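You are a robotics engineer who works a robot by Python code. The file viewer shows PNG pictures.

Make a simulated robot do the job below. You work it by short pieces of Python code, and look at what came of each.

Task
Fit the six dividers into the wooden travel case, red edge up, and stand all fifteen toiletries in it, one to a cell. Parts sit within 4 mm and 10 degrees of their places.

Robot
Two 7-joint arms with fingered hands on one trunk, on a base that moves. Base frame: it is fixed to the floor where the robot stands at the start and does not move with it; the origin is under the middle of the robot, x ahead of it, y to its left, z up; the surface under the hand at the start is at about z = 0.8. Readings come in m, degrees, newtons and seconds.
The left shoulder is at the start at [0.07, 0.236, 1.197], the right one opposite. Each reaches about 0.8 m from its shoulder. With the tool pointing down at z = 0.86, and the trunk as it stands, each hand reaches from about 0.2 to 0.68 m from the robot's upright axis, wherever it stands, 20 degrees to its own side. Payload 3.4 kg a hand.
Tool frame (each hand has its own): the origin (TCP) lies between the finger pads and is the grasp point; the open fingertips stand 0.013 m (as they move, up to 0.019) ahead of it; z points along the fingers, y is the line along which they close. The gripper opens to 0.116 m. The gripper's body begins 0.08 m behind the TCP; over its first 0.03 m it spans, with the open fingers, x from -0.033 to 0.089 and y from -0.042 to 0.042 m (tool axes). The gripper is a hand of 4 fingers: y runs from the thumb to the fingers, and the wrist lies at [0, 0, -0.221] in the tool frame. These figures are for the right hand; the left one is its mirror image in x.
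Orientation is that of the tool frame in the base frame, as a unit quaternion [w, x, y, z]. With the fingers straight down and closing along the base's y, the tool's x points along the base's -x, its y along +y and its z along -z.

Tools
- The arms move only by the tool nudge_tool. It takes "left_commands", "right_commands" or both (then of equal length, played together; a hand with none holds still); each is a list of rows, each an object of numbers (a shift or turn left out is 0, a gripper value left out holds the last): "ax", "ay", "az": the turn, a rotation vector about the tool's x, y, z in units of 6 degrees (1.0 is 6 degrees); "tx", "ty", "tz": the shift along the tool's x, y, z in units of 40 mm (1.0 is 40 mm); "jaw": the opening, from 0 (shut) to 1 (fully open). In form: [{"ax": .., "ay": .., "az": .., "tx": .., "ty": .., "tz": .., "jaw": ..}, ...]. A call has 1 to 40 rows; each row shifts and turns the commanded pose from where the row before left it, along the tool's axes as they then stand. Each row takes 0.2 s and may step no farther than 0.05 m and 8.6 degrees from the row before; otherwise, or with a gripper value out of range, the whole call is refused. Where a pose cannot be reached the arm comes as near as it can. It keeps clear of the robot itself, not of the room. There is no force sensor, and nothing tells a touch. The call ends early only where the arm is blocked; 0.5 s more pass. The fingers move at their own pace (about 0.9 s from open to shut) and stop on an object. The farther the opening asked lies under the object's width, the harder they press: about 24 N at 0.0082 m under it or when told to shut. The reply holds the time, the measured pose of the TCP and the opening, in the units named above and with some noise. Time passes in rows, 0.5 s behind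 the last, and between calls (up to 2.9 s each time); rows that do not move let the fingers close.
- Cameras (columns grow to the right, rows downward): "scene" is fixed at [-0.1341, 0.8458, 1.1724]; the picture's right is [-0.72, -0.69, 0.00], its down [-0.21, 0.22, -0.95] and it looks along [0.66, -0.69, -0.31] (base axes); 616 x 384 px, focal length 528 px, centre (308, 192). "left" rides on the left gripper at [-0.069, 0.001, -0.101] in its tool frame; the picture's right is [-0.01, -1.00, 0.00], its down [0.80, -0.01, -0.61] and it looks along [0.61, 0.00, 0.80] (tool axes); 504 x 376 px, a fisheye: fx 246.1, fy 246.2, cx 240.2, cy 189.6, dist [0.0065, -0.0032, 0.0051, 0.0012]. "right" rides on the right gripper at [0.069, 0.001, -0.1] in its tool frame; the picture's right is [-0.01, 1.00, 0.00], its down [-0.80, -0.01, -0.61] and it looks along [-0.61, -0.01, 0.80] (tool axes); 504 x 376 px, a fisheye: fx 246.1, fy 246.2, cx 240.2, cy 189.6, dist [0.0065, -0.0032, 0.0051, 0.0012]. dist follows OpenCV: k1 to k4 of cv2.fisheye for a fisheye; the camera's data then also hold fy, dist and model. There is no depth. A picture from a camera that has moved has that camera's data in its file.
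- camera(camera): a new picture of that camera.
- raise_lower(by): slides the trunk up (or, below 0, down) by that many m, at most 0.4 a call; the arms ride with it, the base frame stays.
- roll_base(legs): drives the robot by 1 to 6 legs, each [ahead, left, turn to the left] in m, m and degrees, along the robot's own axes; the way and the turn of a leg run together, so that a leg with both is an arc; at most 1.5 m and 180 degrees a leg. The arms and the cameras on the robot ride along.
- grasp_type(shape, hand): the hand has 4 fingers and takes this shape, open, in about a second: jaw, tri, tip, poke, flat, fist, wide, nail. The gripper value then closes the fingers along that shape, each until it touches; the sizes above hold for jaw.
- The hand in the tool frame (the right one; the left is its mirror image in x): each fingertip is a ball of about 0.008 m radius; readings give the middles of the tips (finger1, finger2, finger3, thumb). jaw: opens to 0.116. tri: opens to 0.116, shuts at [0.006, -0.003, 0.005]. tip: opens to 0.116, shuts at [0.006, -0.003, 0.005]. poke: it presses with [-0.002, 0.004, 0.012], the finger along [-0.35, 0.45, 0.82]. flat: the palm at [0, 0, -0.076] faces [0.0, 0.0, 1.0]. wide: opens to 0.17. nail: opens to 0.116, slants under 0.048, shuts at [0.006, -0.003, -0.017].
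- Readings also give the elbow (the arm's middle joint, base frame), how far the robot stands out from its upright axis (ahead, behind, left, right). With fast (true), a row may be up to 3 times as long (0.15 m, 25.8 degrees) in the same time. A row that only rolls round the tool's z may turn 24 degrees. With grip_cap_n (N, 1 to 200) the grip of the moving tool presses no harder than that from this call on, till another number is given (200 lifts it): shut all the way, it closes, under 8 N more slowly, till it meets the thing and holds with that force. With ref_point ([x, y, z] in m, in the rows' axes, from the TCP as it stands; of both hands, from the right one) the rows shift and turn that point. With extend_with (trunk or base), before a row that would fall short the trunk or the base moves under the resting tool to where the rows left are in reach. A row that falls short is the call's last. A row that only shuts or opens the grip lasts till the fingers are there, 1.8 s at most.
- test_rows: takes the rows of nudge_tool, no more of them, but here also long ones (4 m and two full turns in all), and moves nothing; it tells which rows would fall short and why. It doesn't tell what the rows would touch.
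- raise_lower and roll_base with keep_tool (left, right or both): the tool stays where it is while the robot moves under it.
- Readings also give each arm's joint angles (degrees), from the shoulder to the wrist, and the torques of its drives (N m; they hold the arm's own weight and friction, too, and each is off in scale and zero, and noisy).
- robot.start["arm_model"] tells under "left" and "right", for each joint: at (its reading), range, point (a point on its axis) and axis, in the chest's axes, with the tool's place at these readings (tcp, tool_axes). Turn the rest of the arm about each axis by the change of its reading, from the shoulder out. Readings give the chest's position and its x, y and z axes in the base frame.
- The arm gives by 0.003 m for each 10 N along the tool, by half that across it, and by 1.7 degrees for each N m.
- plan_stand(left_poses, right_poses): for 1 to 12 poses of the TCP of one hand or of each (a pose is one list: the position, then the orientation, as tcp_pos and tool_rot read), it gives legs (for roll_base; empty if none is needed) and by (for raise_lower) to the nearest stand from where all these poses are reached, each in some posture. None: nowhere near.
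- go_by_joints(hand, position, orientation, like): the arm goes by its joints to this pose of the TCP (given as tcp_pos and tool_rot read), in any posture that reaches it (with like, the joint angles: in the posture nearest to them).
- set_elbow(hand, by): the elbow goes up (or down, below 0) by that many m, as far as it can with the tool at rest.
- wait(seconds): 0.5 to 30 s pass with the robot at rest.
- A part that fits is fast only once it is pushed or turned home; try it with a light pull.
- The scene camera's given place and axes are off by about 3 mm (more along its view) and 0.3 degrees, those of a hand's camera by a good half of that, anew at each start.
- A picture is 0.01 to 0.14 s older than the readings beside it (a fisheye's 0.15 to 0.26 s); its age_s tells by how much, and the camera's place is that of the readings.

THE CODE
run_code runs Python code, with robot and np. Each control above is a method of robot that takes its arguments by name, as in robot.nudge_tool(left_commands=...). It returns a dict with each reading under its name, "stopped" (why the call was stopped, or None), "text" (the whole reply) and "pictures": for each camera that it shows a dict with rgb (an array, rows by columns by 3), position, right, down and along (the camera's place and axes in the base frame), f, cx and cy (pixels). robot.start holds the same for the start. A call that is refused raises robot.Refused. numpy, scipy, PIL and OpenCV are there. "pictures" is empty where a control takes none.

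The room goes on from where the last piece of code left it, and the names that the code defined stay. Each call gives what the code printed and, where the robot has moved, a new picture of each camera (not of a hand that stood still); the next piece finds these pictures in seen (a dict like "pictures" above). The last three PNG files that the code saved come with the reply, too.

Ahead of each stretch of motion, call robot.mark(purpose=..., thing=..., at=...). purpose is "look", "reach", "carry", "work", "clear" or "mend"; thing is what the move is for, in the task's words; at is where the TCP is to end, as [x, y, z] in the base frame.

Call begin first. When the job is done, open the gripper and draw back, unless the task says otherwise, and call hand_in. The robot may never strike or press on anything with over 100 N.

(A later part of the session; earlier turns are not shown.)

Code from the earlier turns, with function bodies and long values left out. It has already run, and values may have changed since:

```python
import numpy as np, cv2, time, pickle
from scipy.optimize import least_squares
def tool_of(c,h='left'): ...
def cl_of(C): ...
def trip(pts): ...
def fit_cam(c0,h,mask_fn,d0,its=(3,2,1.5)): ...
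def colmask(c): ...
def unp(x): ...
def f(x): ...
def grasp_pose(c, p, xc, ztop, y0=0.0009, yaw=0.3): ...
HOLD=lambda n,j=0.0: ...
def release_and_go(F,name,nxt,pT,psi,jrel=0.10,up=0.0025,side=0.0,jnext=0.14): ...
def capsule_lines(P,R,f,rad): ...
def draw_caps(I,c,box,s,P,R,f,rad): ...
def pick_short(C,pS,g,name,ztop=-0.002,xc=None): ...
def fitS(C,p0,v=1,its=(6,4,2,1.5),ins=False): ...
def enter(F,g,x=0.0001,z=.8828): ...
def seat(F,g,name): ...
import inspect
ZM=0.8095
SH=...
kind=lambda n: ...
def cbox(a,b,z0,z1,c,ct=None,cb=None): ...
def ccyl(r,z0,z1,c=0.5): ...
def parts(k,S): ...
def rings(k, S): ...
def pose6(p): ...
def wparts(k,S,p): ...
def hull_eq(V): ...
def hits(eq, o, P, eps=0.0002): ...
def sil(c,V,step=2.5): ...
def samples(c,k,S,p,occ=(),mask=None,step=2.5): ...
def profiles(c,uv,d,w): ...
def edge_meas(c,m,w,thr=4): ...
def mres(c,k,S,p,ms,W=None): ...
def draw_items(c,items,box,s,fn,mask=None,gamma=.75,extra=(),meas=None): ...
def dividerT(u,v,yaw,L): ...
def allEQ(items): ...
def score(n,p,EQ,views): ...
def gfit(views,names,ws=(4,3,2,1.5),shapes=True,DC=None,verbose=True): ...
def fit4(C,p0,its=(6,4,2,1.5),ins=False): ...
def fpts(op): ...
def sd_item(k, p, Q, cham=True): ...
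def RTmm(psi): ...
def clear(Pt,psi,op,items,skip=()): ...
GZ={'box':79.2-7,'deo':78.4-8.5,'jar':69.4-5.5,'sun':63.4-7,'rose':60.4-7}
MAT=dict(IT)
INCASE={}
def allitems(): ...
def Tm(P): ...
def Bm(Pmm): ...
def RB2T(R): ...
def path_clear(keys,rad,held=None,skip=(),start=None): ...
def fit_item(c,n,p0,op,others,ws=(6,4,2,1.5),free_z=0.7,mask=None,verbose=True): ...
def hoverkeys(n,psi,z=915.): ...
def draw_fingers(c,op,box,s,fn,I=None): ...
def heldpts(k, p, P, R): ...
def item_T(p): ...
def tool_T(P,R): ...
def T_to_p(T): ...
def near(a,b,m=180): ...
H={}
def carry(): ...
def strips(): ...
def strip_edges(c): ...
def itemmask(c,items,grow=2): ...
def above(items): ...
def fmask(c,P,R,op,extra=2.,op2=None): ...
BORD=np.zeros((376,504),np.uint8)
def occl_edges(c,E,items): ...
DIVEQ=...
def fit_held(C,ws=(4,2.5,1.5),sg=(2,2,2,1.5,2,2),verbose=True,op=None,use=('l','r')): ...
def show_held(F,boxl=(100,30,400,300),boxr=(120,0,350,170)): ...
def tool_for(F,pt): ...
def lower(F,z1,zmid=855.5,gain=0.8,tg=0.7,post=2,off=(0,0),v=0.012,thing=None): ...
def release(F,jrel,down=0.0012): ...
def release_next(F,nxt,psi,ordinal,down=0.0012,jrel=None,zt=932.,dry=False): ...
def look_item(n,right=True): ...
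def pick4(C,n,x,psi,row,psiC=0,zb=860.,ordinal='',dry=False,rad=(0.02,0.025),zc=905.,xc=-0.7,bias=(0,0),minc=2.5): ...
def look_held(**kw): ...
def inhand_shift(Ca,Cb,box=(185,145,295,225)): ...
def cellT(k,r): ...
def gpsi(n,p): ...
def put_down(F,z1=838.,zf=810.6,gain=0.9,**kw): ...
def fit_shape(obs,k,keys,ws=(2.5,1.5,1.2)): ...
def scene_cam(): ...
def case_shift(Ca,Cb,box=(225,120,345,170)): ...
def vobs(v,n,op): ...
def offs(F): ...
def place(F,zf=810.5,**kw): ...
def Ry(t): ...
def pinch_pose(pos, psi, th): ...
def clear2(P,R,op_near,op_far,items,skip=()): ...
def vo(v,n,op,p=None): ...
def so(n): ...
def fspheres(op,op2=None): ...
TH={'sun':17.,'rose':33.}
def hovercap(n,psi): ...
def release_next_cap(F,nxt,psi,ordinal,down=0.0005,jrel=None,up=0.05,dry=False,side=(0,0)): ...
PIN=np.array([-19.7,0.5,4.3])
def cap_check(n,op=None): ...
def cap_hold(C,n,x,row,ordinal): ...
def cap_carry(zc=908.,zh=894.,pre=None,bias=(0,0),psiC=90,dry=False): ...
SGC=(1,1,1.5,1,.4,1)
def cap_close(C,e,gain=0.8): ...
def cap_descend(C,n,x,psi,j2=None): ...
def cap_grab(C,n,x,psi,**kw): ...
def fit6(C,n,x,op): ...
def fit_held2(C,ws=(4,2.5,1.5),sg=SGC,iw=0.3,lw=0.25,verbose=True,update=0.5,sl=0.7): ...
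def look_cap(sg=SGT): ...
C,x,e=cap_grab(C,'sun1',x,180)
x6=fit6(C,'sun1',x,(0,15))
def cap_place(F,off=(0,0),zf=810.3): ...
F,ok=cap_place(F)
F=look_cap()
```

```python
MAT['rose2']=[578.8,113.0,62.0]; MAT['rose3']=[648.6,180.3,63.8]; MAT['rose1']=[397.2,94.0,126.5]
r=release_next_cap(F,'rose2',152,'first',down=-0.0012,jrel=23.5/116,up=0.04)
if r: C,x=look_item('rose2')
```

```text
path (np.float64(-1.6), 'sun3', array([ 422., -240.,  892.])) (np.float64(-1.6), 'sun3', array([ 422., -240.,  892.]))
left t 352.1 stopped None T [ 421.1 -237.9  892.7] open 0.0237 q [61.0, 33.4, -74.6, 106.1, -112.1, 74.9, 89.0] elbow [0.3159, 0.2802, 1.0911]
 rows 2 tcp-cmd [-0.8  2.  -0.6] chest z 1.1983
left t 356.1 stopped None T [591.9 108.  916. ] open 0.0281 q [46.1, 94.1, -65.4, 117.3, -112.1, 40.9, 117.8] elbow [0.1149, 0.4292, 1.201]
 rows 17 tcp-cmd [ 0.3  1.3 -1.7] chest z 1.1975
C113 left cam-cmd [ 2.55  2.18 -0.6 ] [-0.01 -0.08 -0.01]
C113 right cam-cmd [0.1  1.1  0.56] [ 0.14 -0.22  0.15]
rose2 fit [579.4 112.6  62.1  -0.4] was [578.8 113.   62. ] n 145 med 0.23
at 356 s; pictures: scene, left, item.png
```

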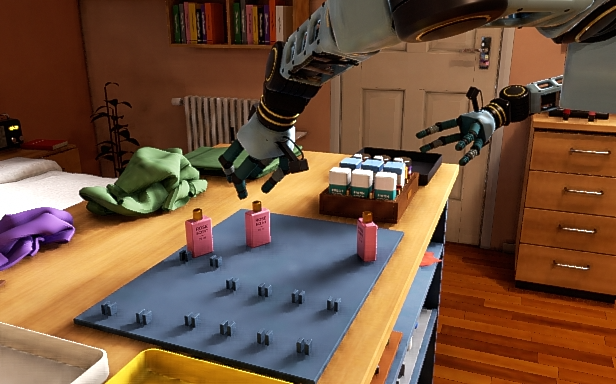

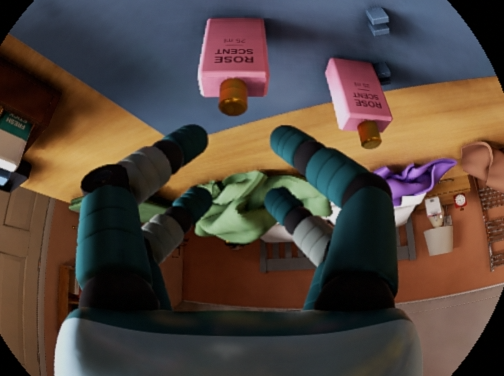

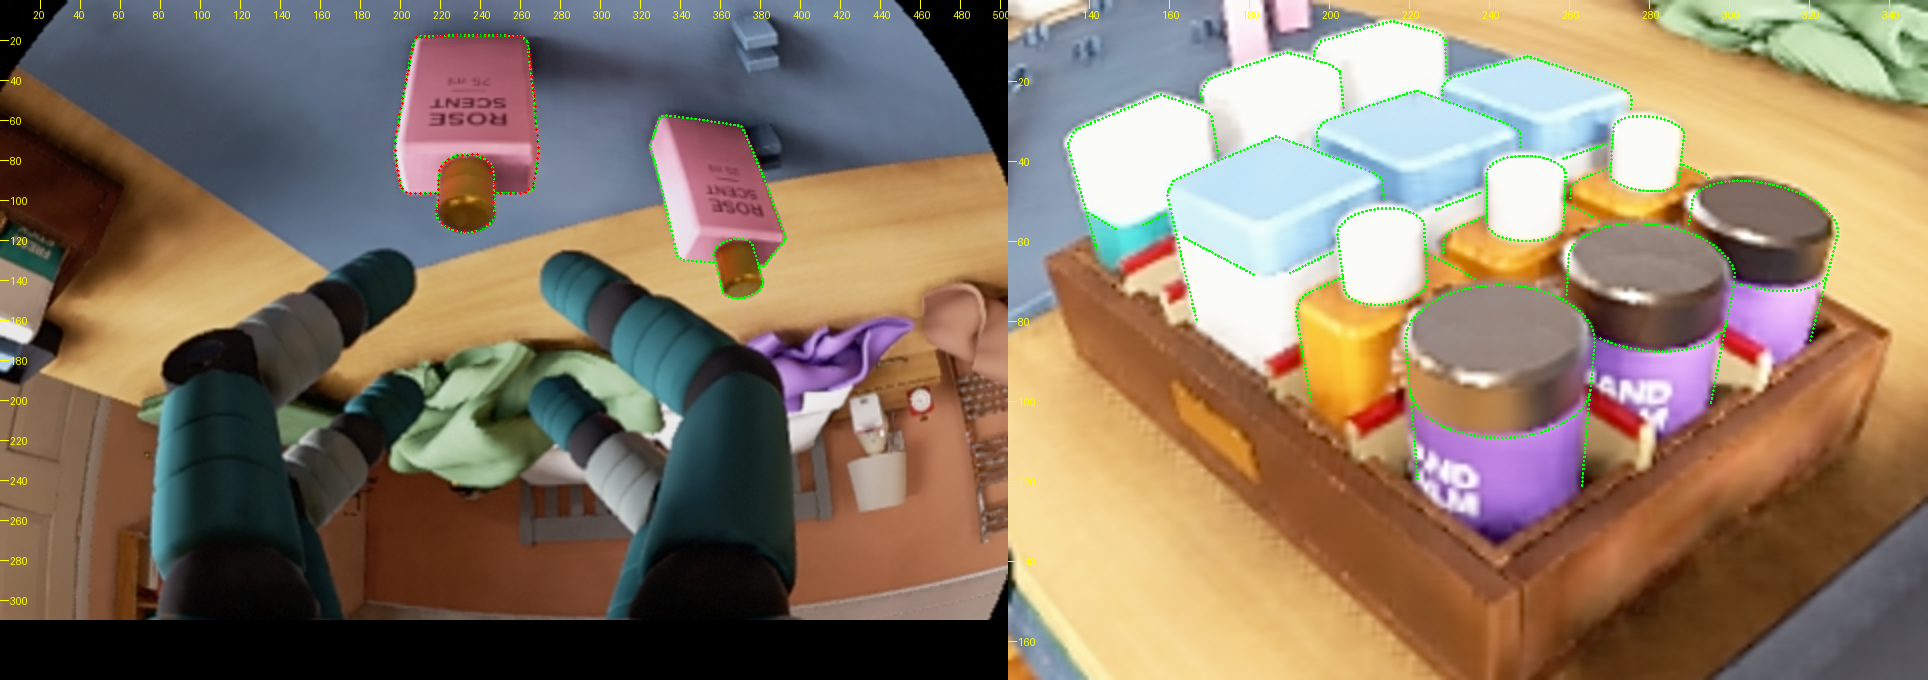

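```python
C,x,e=cap_grab(C,'rose2',x,152)
x6=fit6(C,'rose2',x,(0,11))
cs=scene_cam(); draw_items(cs,{'rose2':MAT['rose2']},(220,160,310,255),8,'b.png')
```

```text
descent (np.float64(46.5), 'rose3', array([592., 106., 893.])) 152.13259649335942
left t 357.6 stopped None T [588.6 107.1 894. ] open 0.0281 q [44.1, 92.6, -67.1, 116.4, -116.3, 38.4, 120.5] elbow [0.117, 0.4317, 1.1956]
 rows 7 tcp-cmd [-3.6  0.7  0.9] chest z 1.1975
C114 left cam-cmd [-2.11 -0.12  1.95] [ 0.01 -0.19 -0.32]
rose2 fit [578.3 112.   61.5  -1.3] was [579.4 112.6  62.1] n 153 med 0.26
cap - pinch (x,y,down) mm [1.1 0.  2.8]
left t 359.5 stopped None T [589.5 104.8 891.1] open 0.0087 q [44.0, 92.1, -67.2, 116.0, -116.6, 38.4, 120.6] elbow [0.1224, 0.4299, 1.1933]
 rows 4 tcp-cmd [-1.3 -1.  -1.8] chest z 1.1974
[[-0.0196, 0.013, 0.0041], [0.0188, 0.0042, 0.0047], [0.0189, -0.0057, 0.0041], [-0.0187, -0.0118, 0.0024]]
C115 left cam-cmd [-0.06 -1.21 -0.68] [0.07 0.02 0.14]
rose2 fit [580.3 110.4  59.5  -3.9] was [579.4 112.6  62.1] n 90 med 0.53
cap - pinch (x,y,down) mm [ 2.2 -0.6  2.5]
6dof [580.8 109.8  59.5  -5.1   0.6   0.8]
at 359 s; pictures: scene, left, a.png, b.png
```

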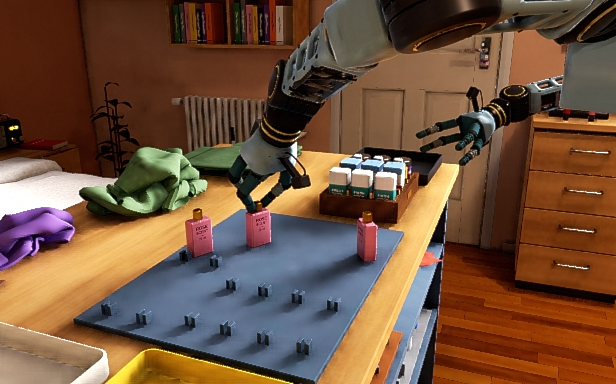

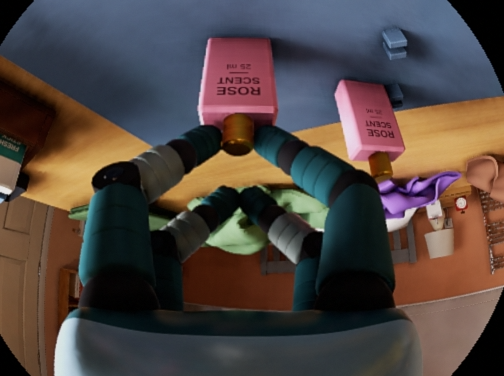

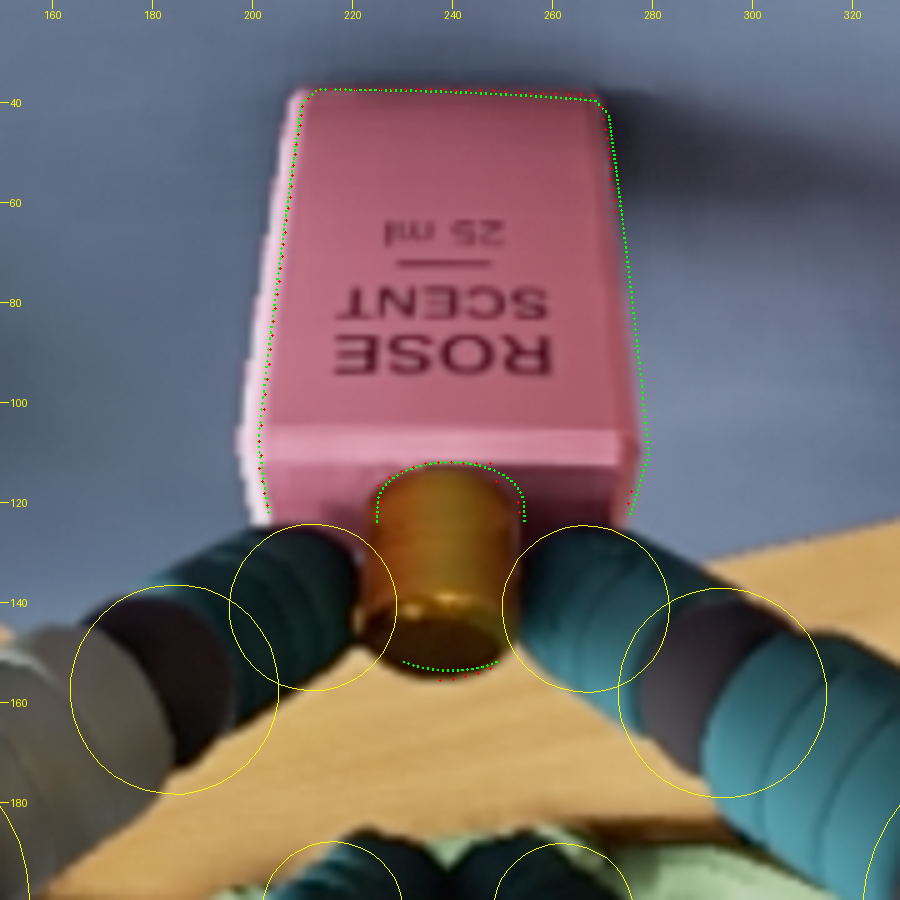

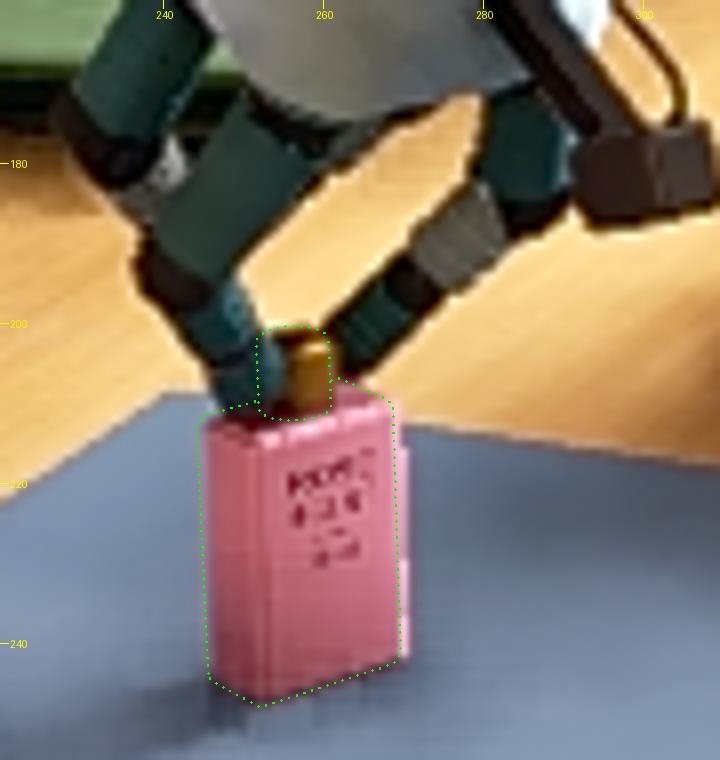

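```python
def fit6(C,n,x,op,starts=((0,0,0),),show=True):
    c=cl_of(C); P,R=tool_of(c); m=fmask(c,P,R,op,0.)|BORD; k=kind(n); Rl=RB2T(R@Ry(-TH[k])); out=[]
    for st in starts:
        d=Rl@np.array(st,float); p0=np.r_[x[0]+d[0],x[1]+d[1],x[2],x[3]+d[2],0,0]; p=p0.copy()
        for w in (2.0,1.5,1.2):
            sm=samples(c,k,SH[k],p,[],m,step=2.5); ms=[q for q in (edge_meas(c,q,w) for q in sm) if len(q['t'])]; wt=np.concatenate([np.clip(q['g']/15,.3,1) for q in ms])
            s_=least_squares(lambda p:np.r_[mres(c,k,SH[k],p,ms)*wt/.7*.4,(p-p0)/np.array([2,2,2,1.,.7,.7])],p,loss='soft_l1'); p=s_.x
        res=mres(c,k,SH[k],p,ms); out.append((float((np.abs(res)<.6).sum()/sum(len(q['t']) for q in sm)),p,ms))
    out.sort(key=lambda a:-a[0]); print([(round(a,2),b.round(1).tolist()) for a,b,_ in out[:3]]); p=out[0][1]
    Ri,ti=pose6(p); e=ti+Ri[:,2]*GZ[k]/1e3-(P+R@PIN/1e3); print('cap - pinch',((R@Ry(-TH[k])).T@e*1e3).round(1))
    if show: draw_items(c,{n:p},(150,20,330,200),5,'a.png',mask=m,meas=out[0][2])
    return p
ST=[(a,b,c_) for a in (-1.5,0,1.5) for b in (-1,0,1) for c_ in (0,)]
x6=fit6(C,'rose2',[578.5,111.5,61.5,-1.0],(0,11),ST)
```

```text
[(0.93, [577.8, 110.4, 61.6, -1.4, -0.1, -0.4]), (0.91, [577.7, 110.5, 61.7, -1.4, -0.1, -0.4]), (0.81, [577.8, 110.5, 61.8, -1.5, -0.2, -0.4])]
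cap - pinch [-0.5  0.6  0.1]
at 359 s; pictures: a.png
```

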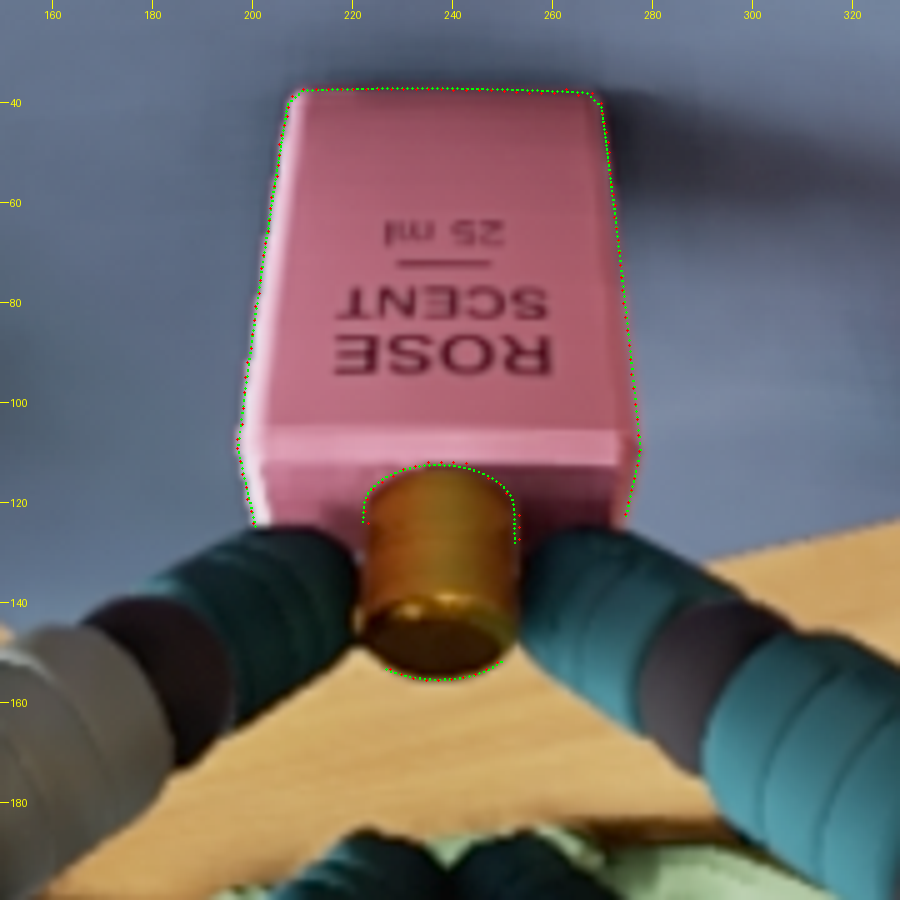

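```python
src=inspect.getsource(fit_held2).replace("meas=lambda q,pp,st:[a for a in (edge_meas(c,a,w,thr=6)","meas=lambda q,pp,st:[a for a in (edge_meas(c,a,min(w,2.) if (q==n and h=='l') else w,thr=6)")
exec(src)
cap_hold(C,'rose2',x6,0,'first'); H['G0']=H['G']
r=cap_carry(zh=896,zc=910)
F=look_cap(sg=SGC); H['G0']=F['G']
cs=scene_cam(); I=draw_items(cs,{**INCASE,H['n']:F['p']},(310,100,430,200),9,'s.png',extra=DIVEQ)
```

```text
carry (np.float64(13.5), 'deo2', array([ 466., -153.,  980.]))
left t 363.4 stopped None T [ 466.4 -153.7  980.2] open 0.0088 q [60.0, 59.1, -62.3, 119.8, -96.1, 66.1, 78.3] elbow [0.2486, 0.3746, 1.1283]
 rows 17 tcp-cmd [ 0.1 -0.3  0.2] chest z 1.197
C116 left cam-cmd [ 0.53 -1.22  1.39] [-0.19 -0.    0.05]
C116 right cam-cmd [-0.06  0.69  0.5 ] [ 0.17 -0.24  0.15]
dl [ 1.4 -1.6  0.6 -1.3 -0.1  0.2] dr [ 1.2  0.4 -1.  -3.3 -0.1 -0.2] slip [ 0.1  0.5  0.1  0.9 -0.7  0.2] n {'l': (73, 113, 160), 'r': (86, 24, 287)} max lm [0.4 0.7 0.2 0.1]
rose2 foot-cell u 2.9 v 0.0, foot z 895.9, yaw 0.3, tilt 0.7 -0.7 torq [14.1, 1.45, 4.28, 1.39] open 0.0088
at 363 s; pictures: scene, left, held.png, s.png
```

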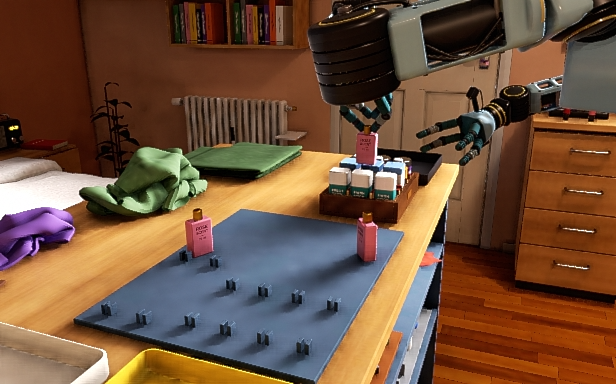

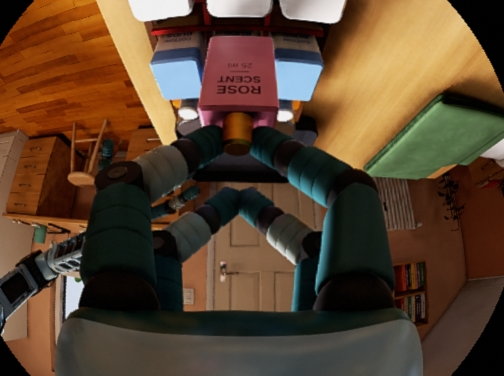

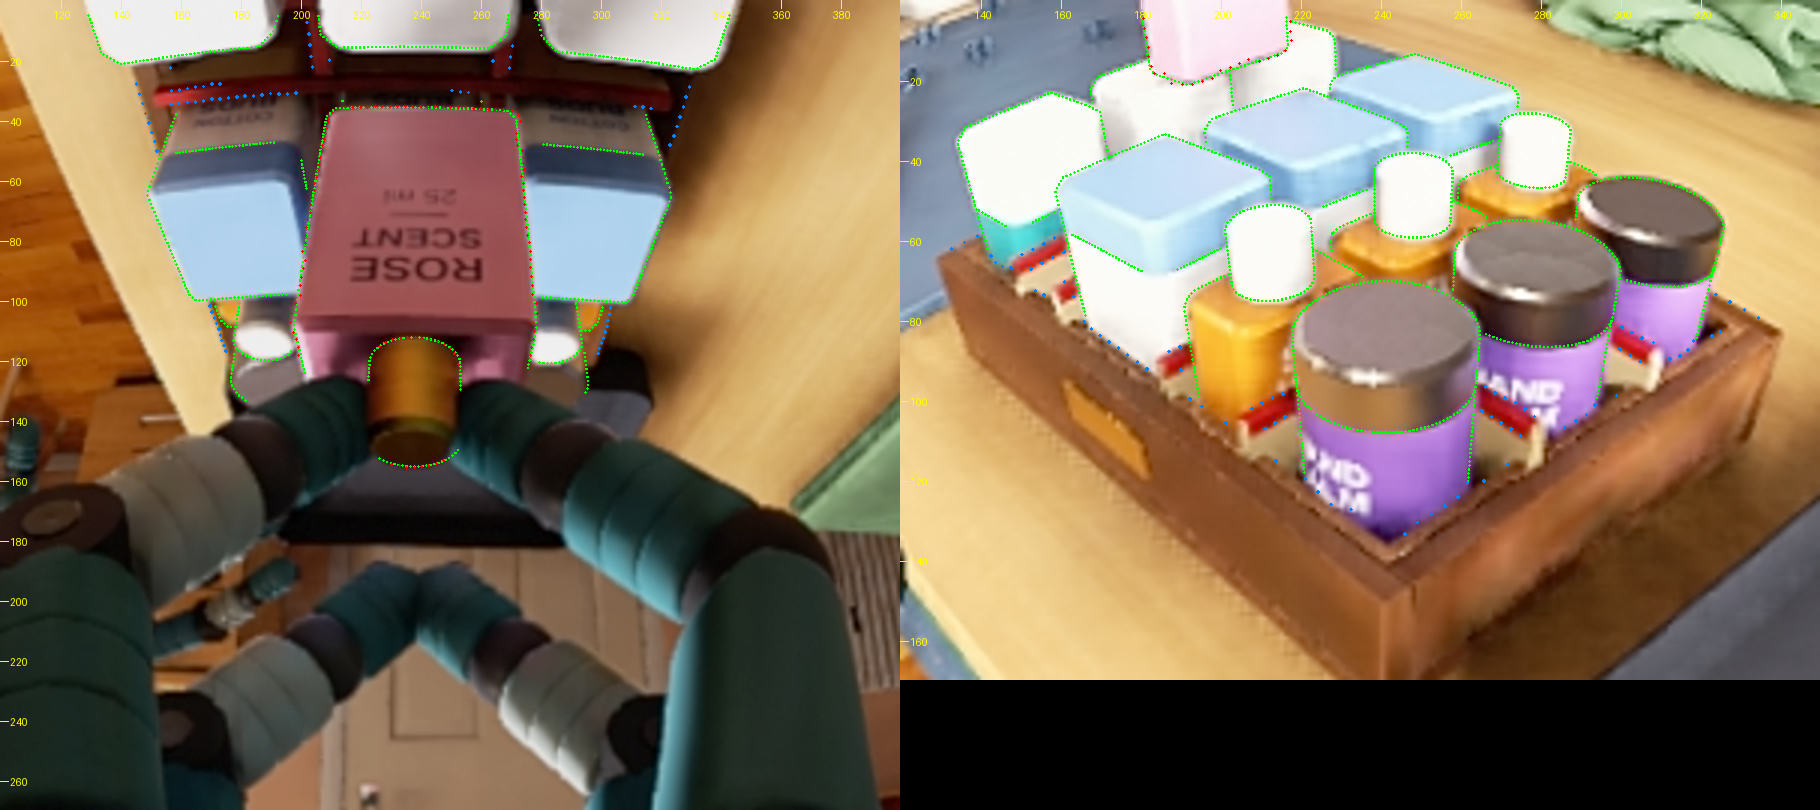

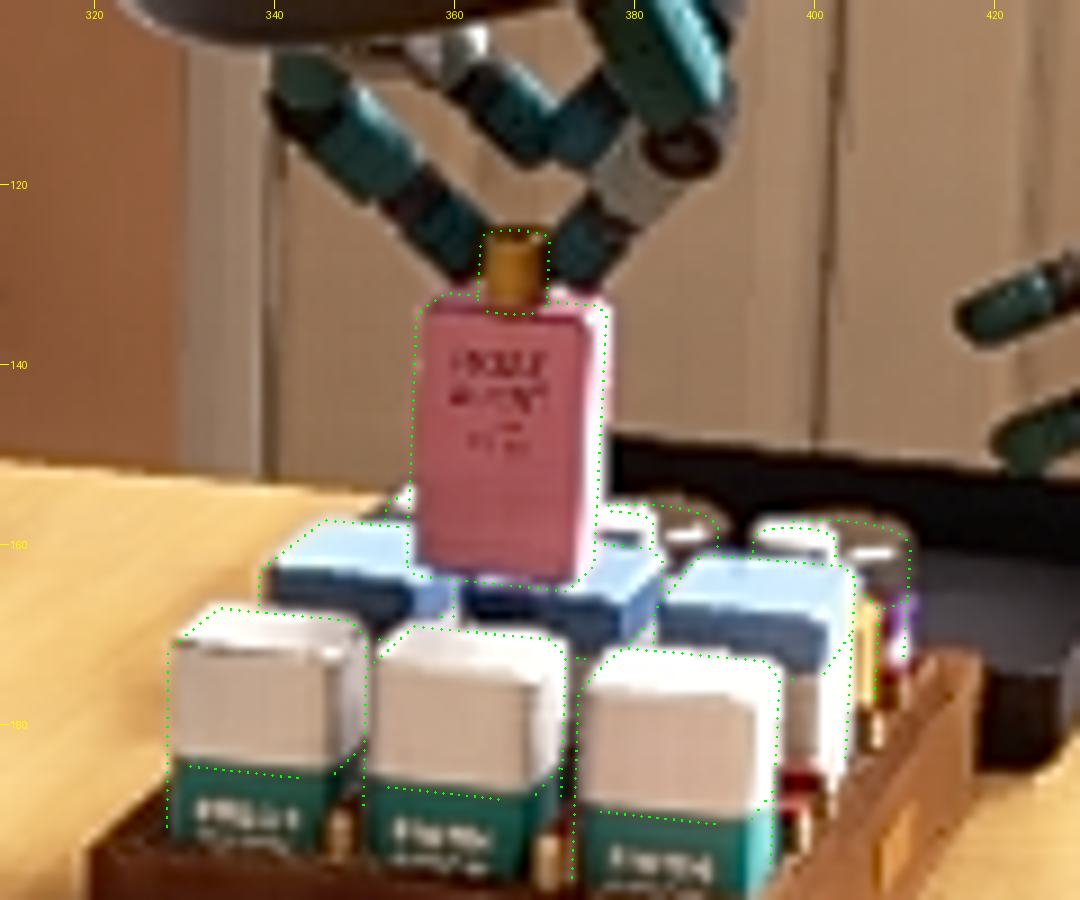

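```python
r=lower(F,858.5,zmid=888.,gain=0.55,tg=0.4,post=2); F=look_cap()
```

```text
left t 365.3 stopped None T [ 464.8 -152.2  942.1] open 0.0088 q [55.8, 59.3, -64.4, 118.6, -99.1, 61.8, 76.4] elbow [0.242, 0.3752, 1.1163]
 rows 9 tcp-cmd [-2.1  2.  -0.5] chest z 1.197
C117 left cam-cmd [-1.56  2.32  1.42] [0.18 0.35 0.16]
C117 right cam-cmd [0.03 0.65 0.5 ] [ 0.17 -0.24  0.15]
dl [ 1.2 -0.6  0.8 -0.8  0.7 -0.6] dr [ 1.   0.4 -0.8 -3.2  0.1  0.1] slip [-0.1  0.1  0.   0.  -0.   0. ] n {'l': (27, 75, 195), 'r': (86, 18, 284)} max lm [0.4 0.5 0.5 0.2]
rose2 foot-cell u 0.4 v 2.1, foot z 859.3, yaw 0.3, tilt 0.6 -0.1 torq [12.66, 2.83, 4.09, 2.16] open 0.0088
at 365 s; pictures: scene, left, held.png
```

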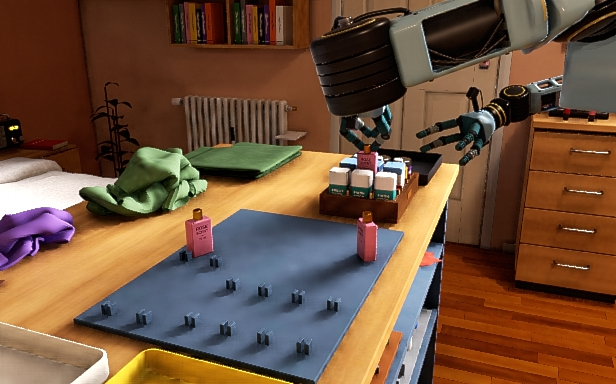

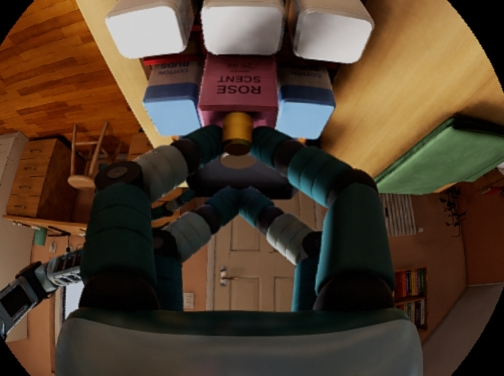

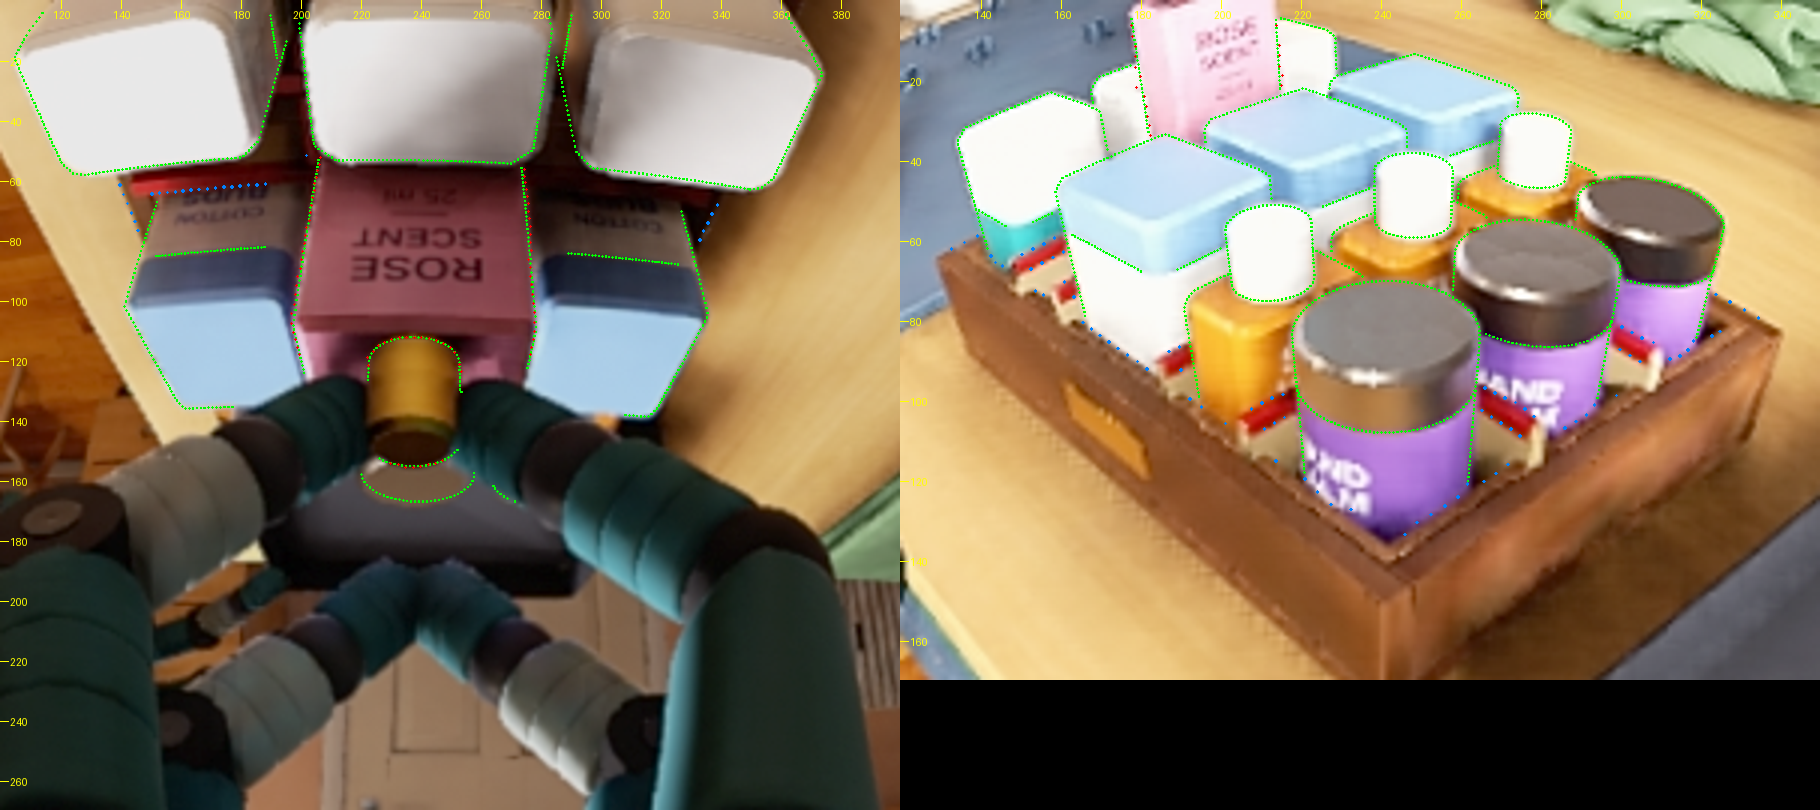

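```python
import inspect
r=lower(F,840.,zmid=856.,gain=0.8,tg=0.3,post=2,v=0.006); print(r['stopped']); F=look_cap()
print(F['p'], offs(F))
```

```text
left t 366.8 stopped None T [ 465.6 -153.3  923.9] open 0.0088 q [53.8, 58.6, -65.5, 117.1, -100.6, 59.4, 74.7] elbow [0.2409, 0.3745, 1.1114]
 rows 7 tcp-cmd [-0.8  0.6 -0.2] chest z 1.197
None
C118 left cam-cmd [-0.32 -1.93  1.39] [-0.22 -0.25 -0.31]
C118 right cam-cmd [-0.06  0.68  0.5 ] [ 0.16 -0.24  0.15]
dl [ 0.5 -0.8 -0.5  0.7  0.4 -0.7] dr [ 1.2  0.5 -0.8 -2.7 -0.1  0.2] slip [-0.1  0.1  0.1  0.   0.   0. ] n {'l': (27, 54, 252), 'r': (88, 17, 283)} max lm [0.1 0.3 0.5 0.2]
rose2 foot-cell u 0.6 v -0.9, foot z 840.7, yaw -0.2, tilt 0.2 -0.2 torq [12.86, 1.91, 4.07, 2.07] open 0.0088
[ 465.5648 -139.4572    0.5506   31.1579    0.2191   -0.2378] 1.0802015824258664
at 367 s; pictures: scene, left, held.png
```

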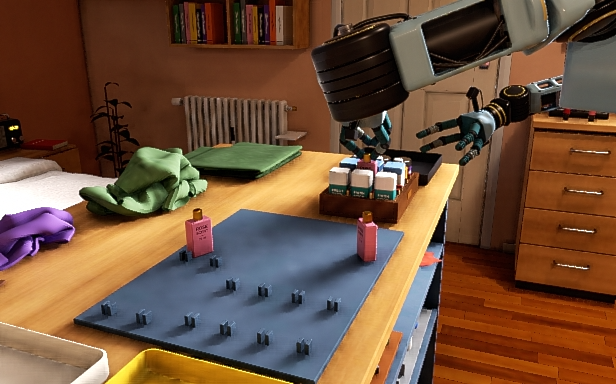

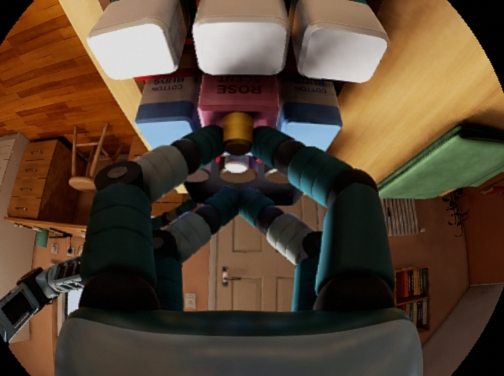

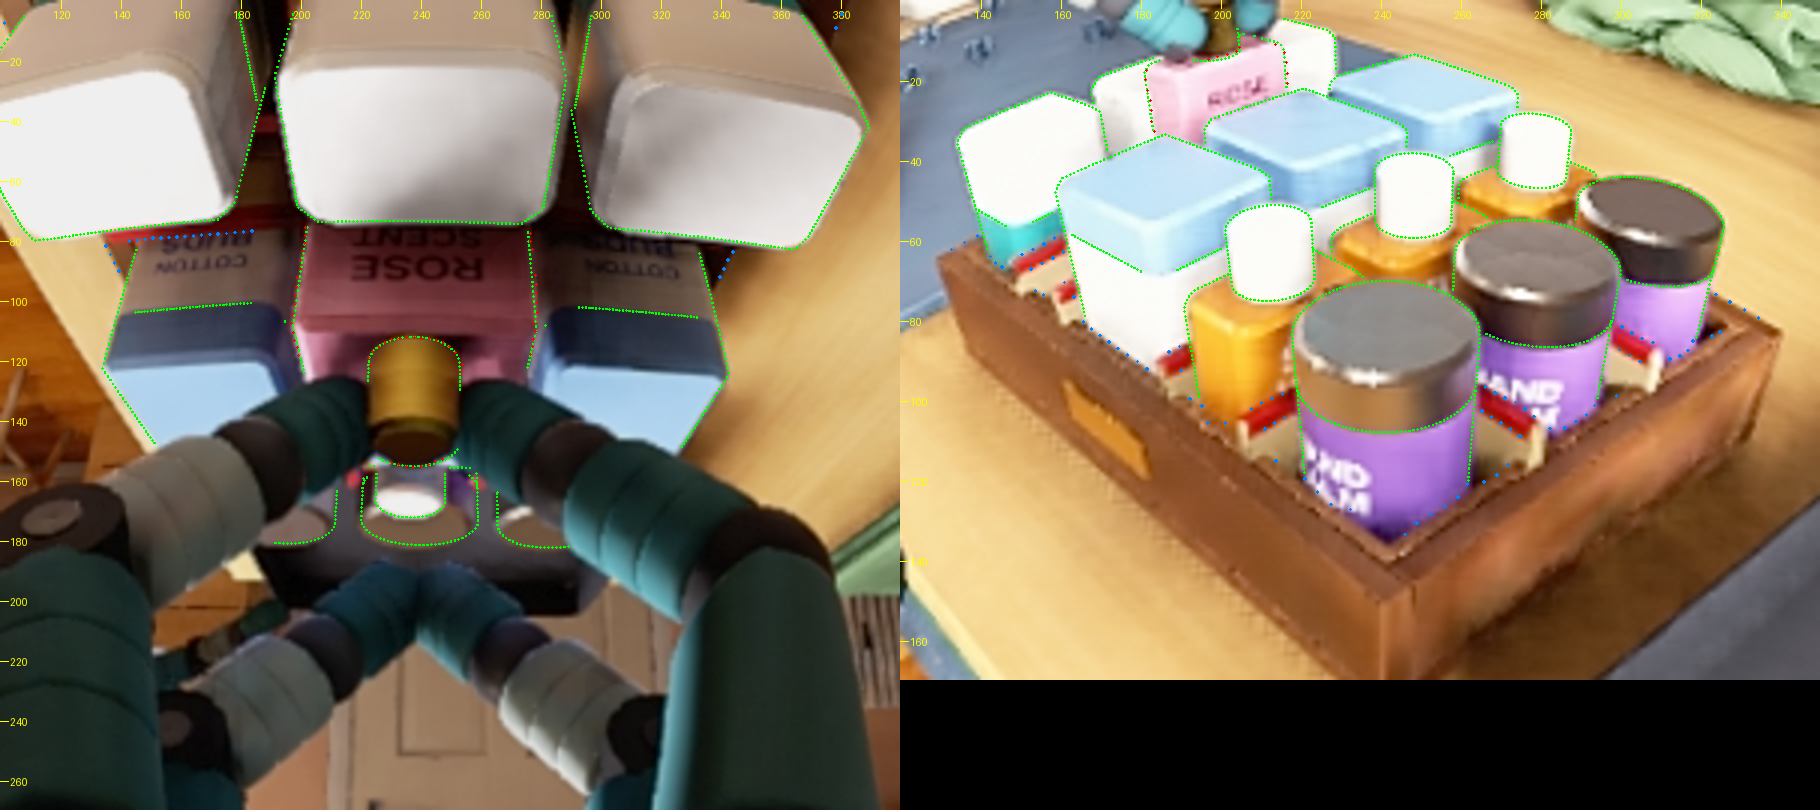

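```python
r=lower(F,811.,zmid=832.,gain=0.5,tg=0.3,post=2); print(r['stopped']); F=look_cap()
print(F['p'], offs(F))
```

```text
left t 368.5 stopped None T [ 464.1 -152.7  894.5] open 0.0088 q [50.7, 57.9, -67.2, 115.3, -103.4, 55.8, 73.3] elbow [0.2368, 0.3704, 1.1002]
 rows 8 tcp-cmd [-2.3  1.7 -0.6] chest z 1.197
None
C119 left cam-cmd [-1.36  0.75  0.79] [ 0.06 -0.03 -0.17]
C119 right cam-cmd [-0.13  1.16  0.21] [ 0.2  -0.34  0.14]
dl [-0.2 -1.7  0.9 -0.5  2.8 -1.5] dr [ 1.5  0.5 -1.3 -4.1 -0.4  0.2] slip [ 0. -0.  0.  0. -0. -0.] n {'l': (34, 0, 285), 'r': (87, 0, 254)} max lm [0.6 0.9 0.7 0.1]
rose2 foot-cell u -0.8 v -0.1, foot z 809.9, yaw -0.1, tilt 0.2 -0.2 torq [11.69, 3.32, 3.52, 2.22] open 0.0088
[ 464.0834 -138.7109    0.6442    0.3891    0.1703   -0.1733] 0.8534531751818804
at 369 s; pictures: scene, left, held.png
```

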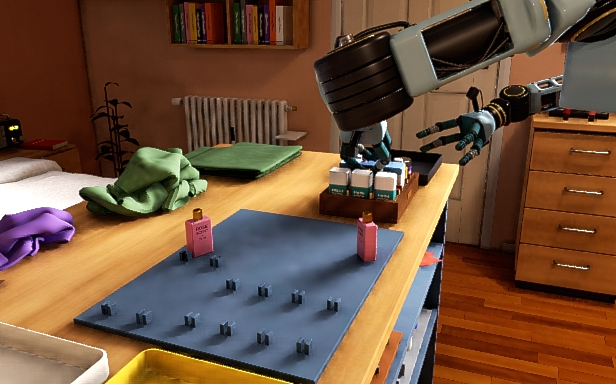

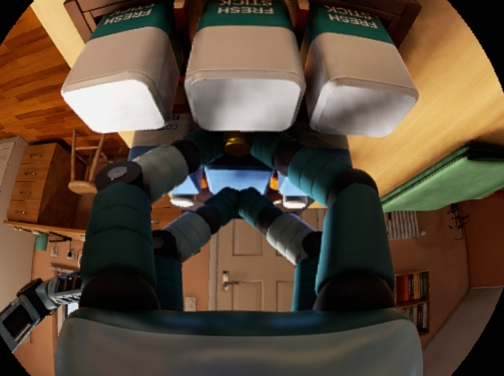

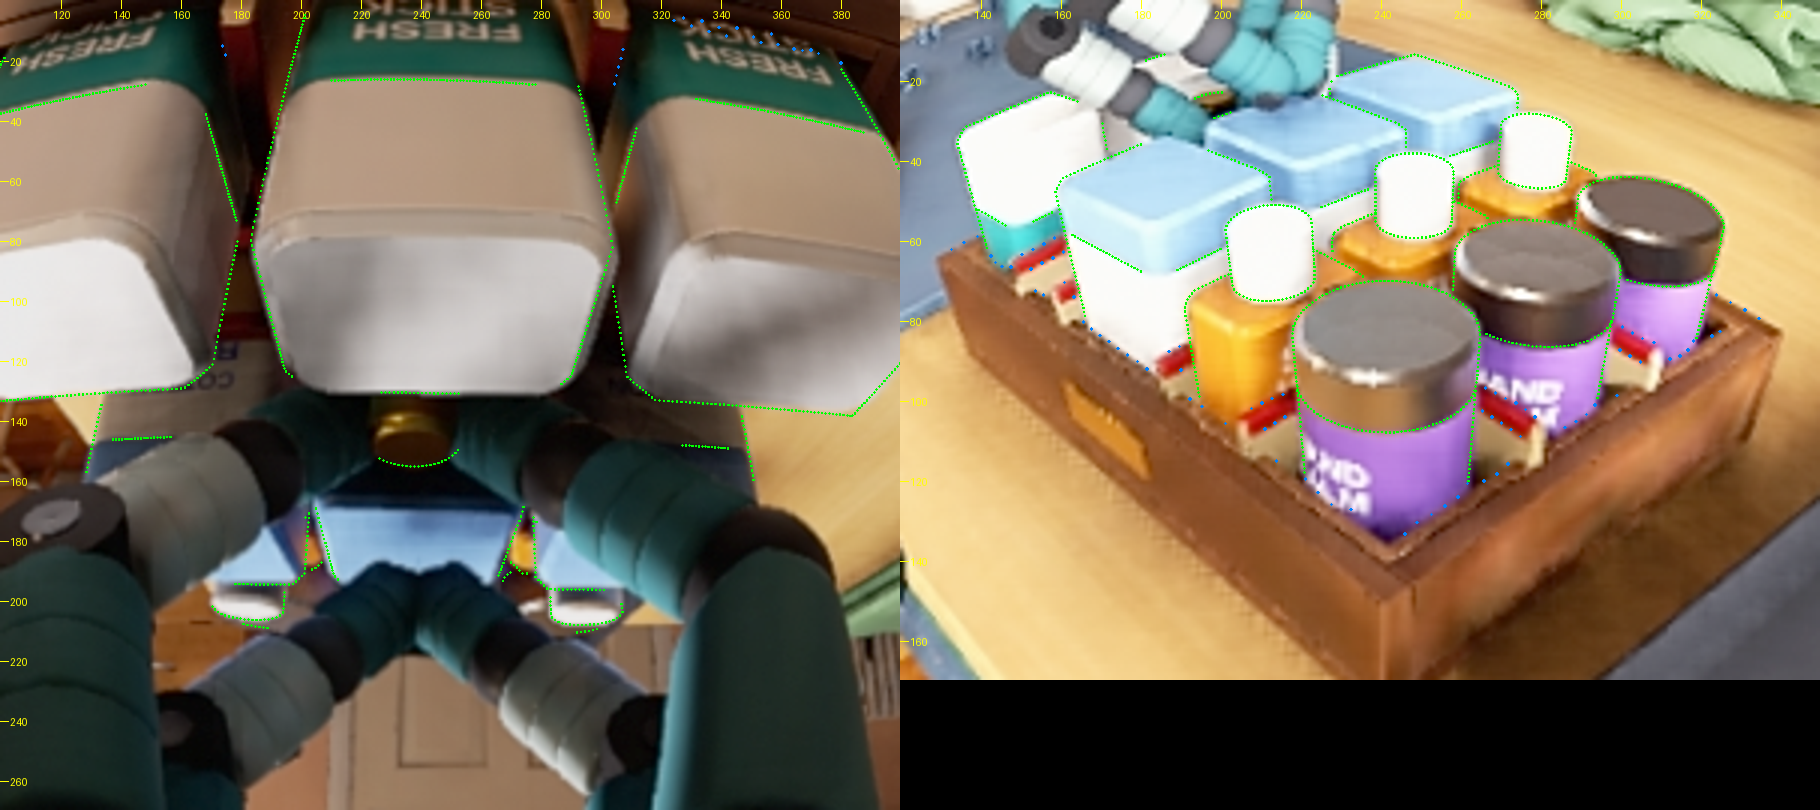

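```python
for jr in (20,21,23):
    release_next_cap(F,'rose3',153.8,'second',down=0.0,jrel=jr/116,up=0.04,dry=True)
```

```text
path (np.float64(3.6), 'deo3', array([ 465., -154.,  894.])) (np.float64(2.0), 'rose2', array([ 465., -154.,  894.]))
every row is in reach
left fingertips at the last pose, as now bent (base frame): [[0.532, 0.4, 0.905], [0.564, 0.405, 0.927], [0.564, 0.414, 0.927], [0.533, 0.423, 0.906]]
path (np.float64(3.6), 'deo3', array([ 465., -154.,  894.])) (np.float64(2.0), 'rose2', array([ 465., -154.,  894.]))
every row is in reach
left fingertips at the last pose, as now bent (base frame): [[0.532, 0.4, 0.905], [0.564, 0.405, 0.927], [0.564, 0.414, 0.927], [0.533, 0.423, 0.906]]
path (np.float64(3.6), 'deo3', array([ 465., -154.,  894.])) (np.float64(2.2), 'rose2', array([ 465., -154.,  894.]))
every row is in reach
left fingertips at the last pose, as now bent (base frame): [[0.532, 0.4, 0.905], [0.564, 0.405, 0.927], [0.564, 0.414, 0.927], [0.533, 0.423, 0.906]]
at 369 s; pictures: scene
```

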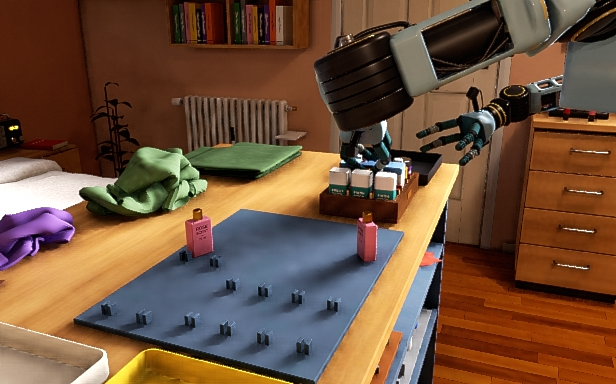

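```python
r=release_next_cap(F,'rose3',153.8,'second',down=0.0,jrel=22/116,up=0.05); print(r['stopped'])
C,x=look_item('rose3')
```

```text
path (np.float64(3.6), 'deo3', array([ 465., -154.,  894.])) (np.float64(2.1), 'rose2', array([ 465., -154.,  894.]))
left t 370.1 stopped None T [ 465.3 -153.6  893. ] open 0.0222 q [50.7, 57.8, -67.2, 115.1, -103.4, 55.9, 73.2] elbow [0.2368, 0.3704, 1.1002]
 rows 2 tcp-cmd [ 0.2  0.4 -1.1] chest z 1.197
left t 373.5 stopped None T [658.9 177.5 916.6] open 0.0266 q [42.8, 89.4, -58.9, 96.5, -94.9, 41.0, 94.3] elbow [0.1313, 0.4249, 1.1883]
 rows 17 tcp-cmd [-2.7  3.  -1.1] chest z 1.198
None
C120 left cam-cmd [ 0.31  2.69 -0.16] [ 0.18 -0.14 -0.1 ]
C120 right cam-cmd [ 0.03  0.46 -0.6 ] [ 0.08 -0.21  0.09]
rose3 fit [649.2 180.9  63.9  -3.2] was [648.6 180.3  63.8] n 139 med 0.28
at 374 s; pictures: scene, left, item.png
```

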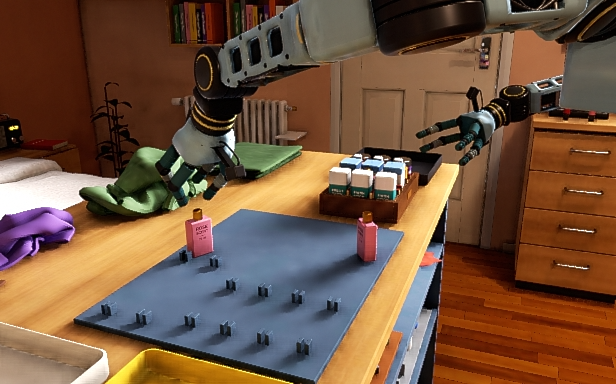

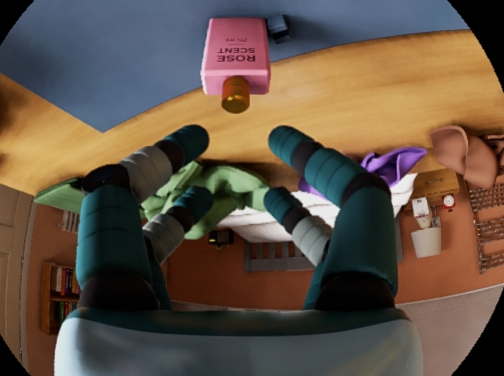

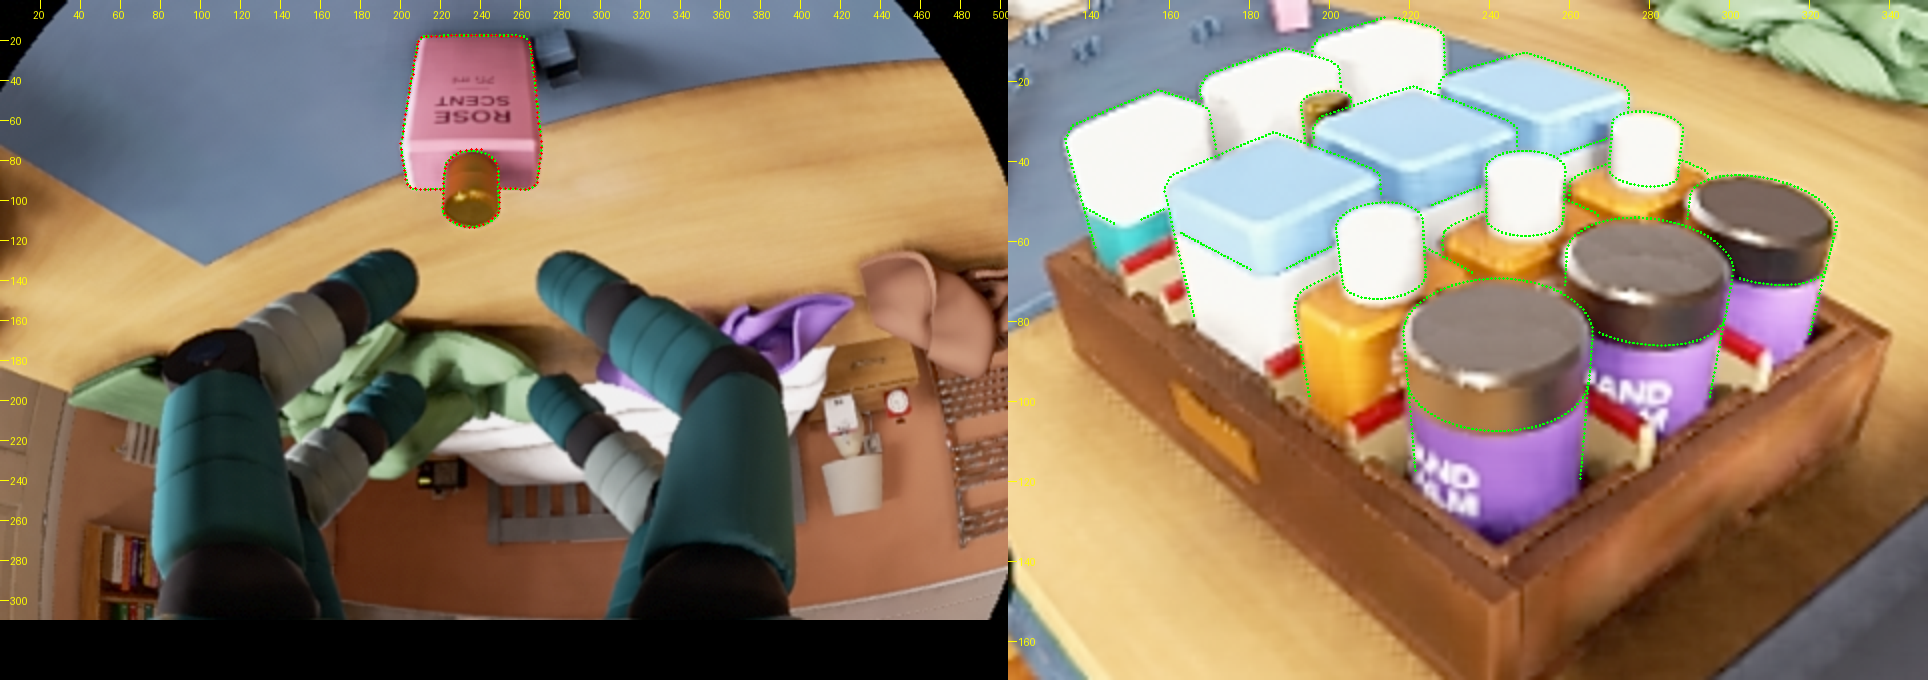

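```python
r=cap_descend(C,'rose3',x,153.8); print(r['stopped']); C,x,e=cap_check('rose3'); xpre=x.copy(); print(x,e)
```

```text
descent (99, '', 0) 153.85113218190028
left t 375.0 stopped None T [660.8 173.  892.9] open 0.0266 q [41.1, 87.1, -60.1, 95.0, -97.7, 38.4, 96.2] elbow [0.1375, 0.4264, 1.1791]
 rows 7 tcp-cmd [-1.4 -2.1  0.6] chest z 1.198
None
C121 left cam-cmd [-0.32 -1.54  1.37] [ 0.1  -0.01  0.26]
rose3 fit [648.6 179.7  64.4  -1.1] was [649.2 180.9  63.9] n 155 med 0.25
cap - pinch (x,y,down) mm [-0.4 -0.3  1.3]
[648.633  179.7105  64.3564  -1.1053] [-0.0004  0.0003 -0.0013]
at 375 s; pictures: scene, left, a.png
```

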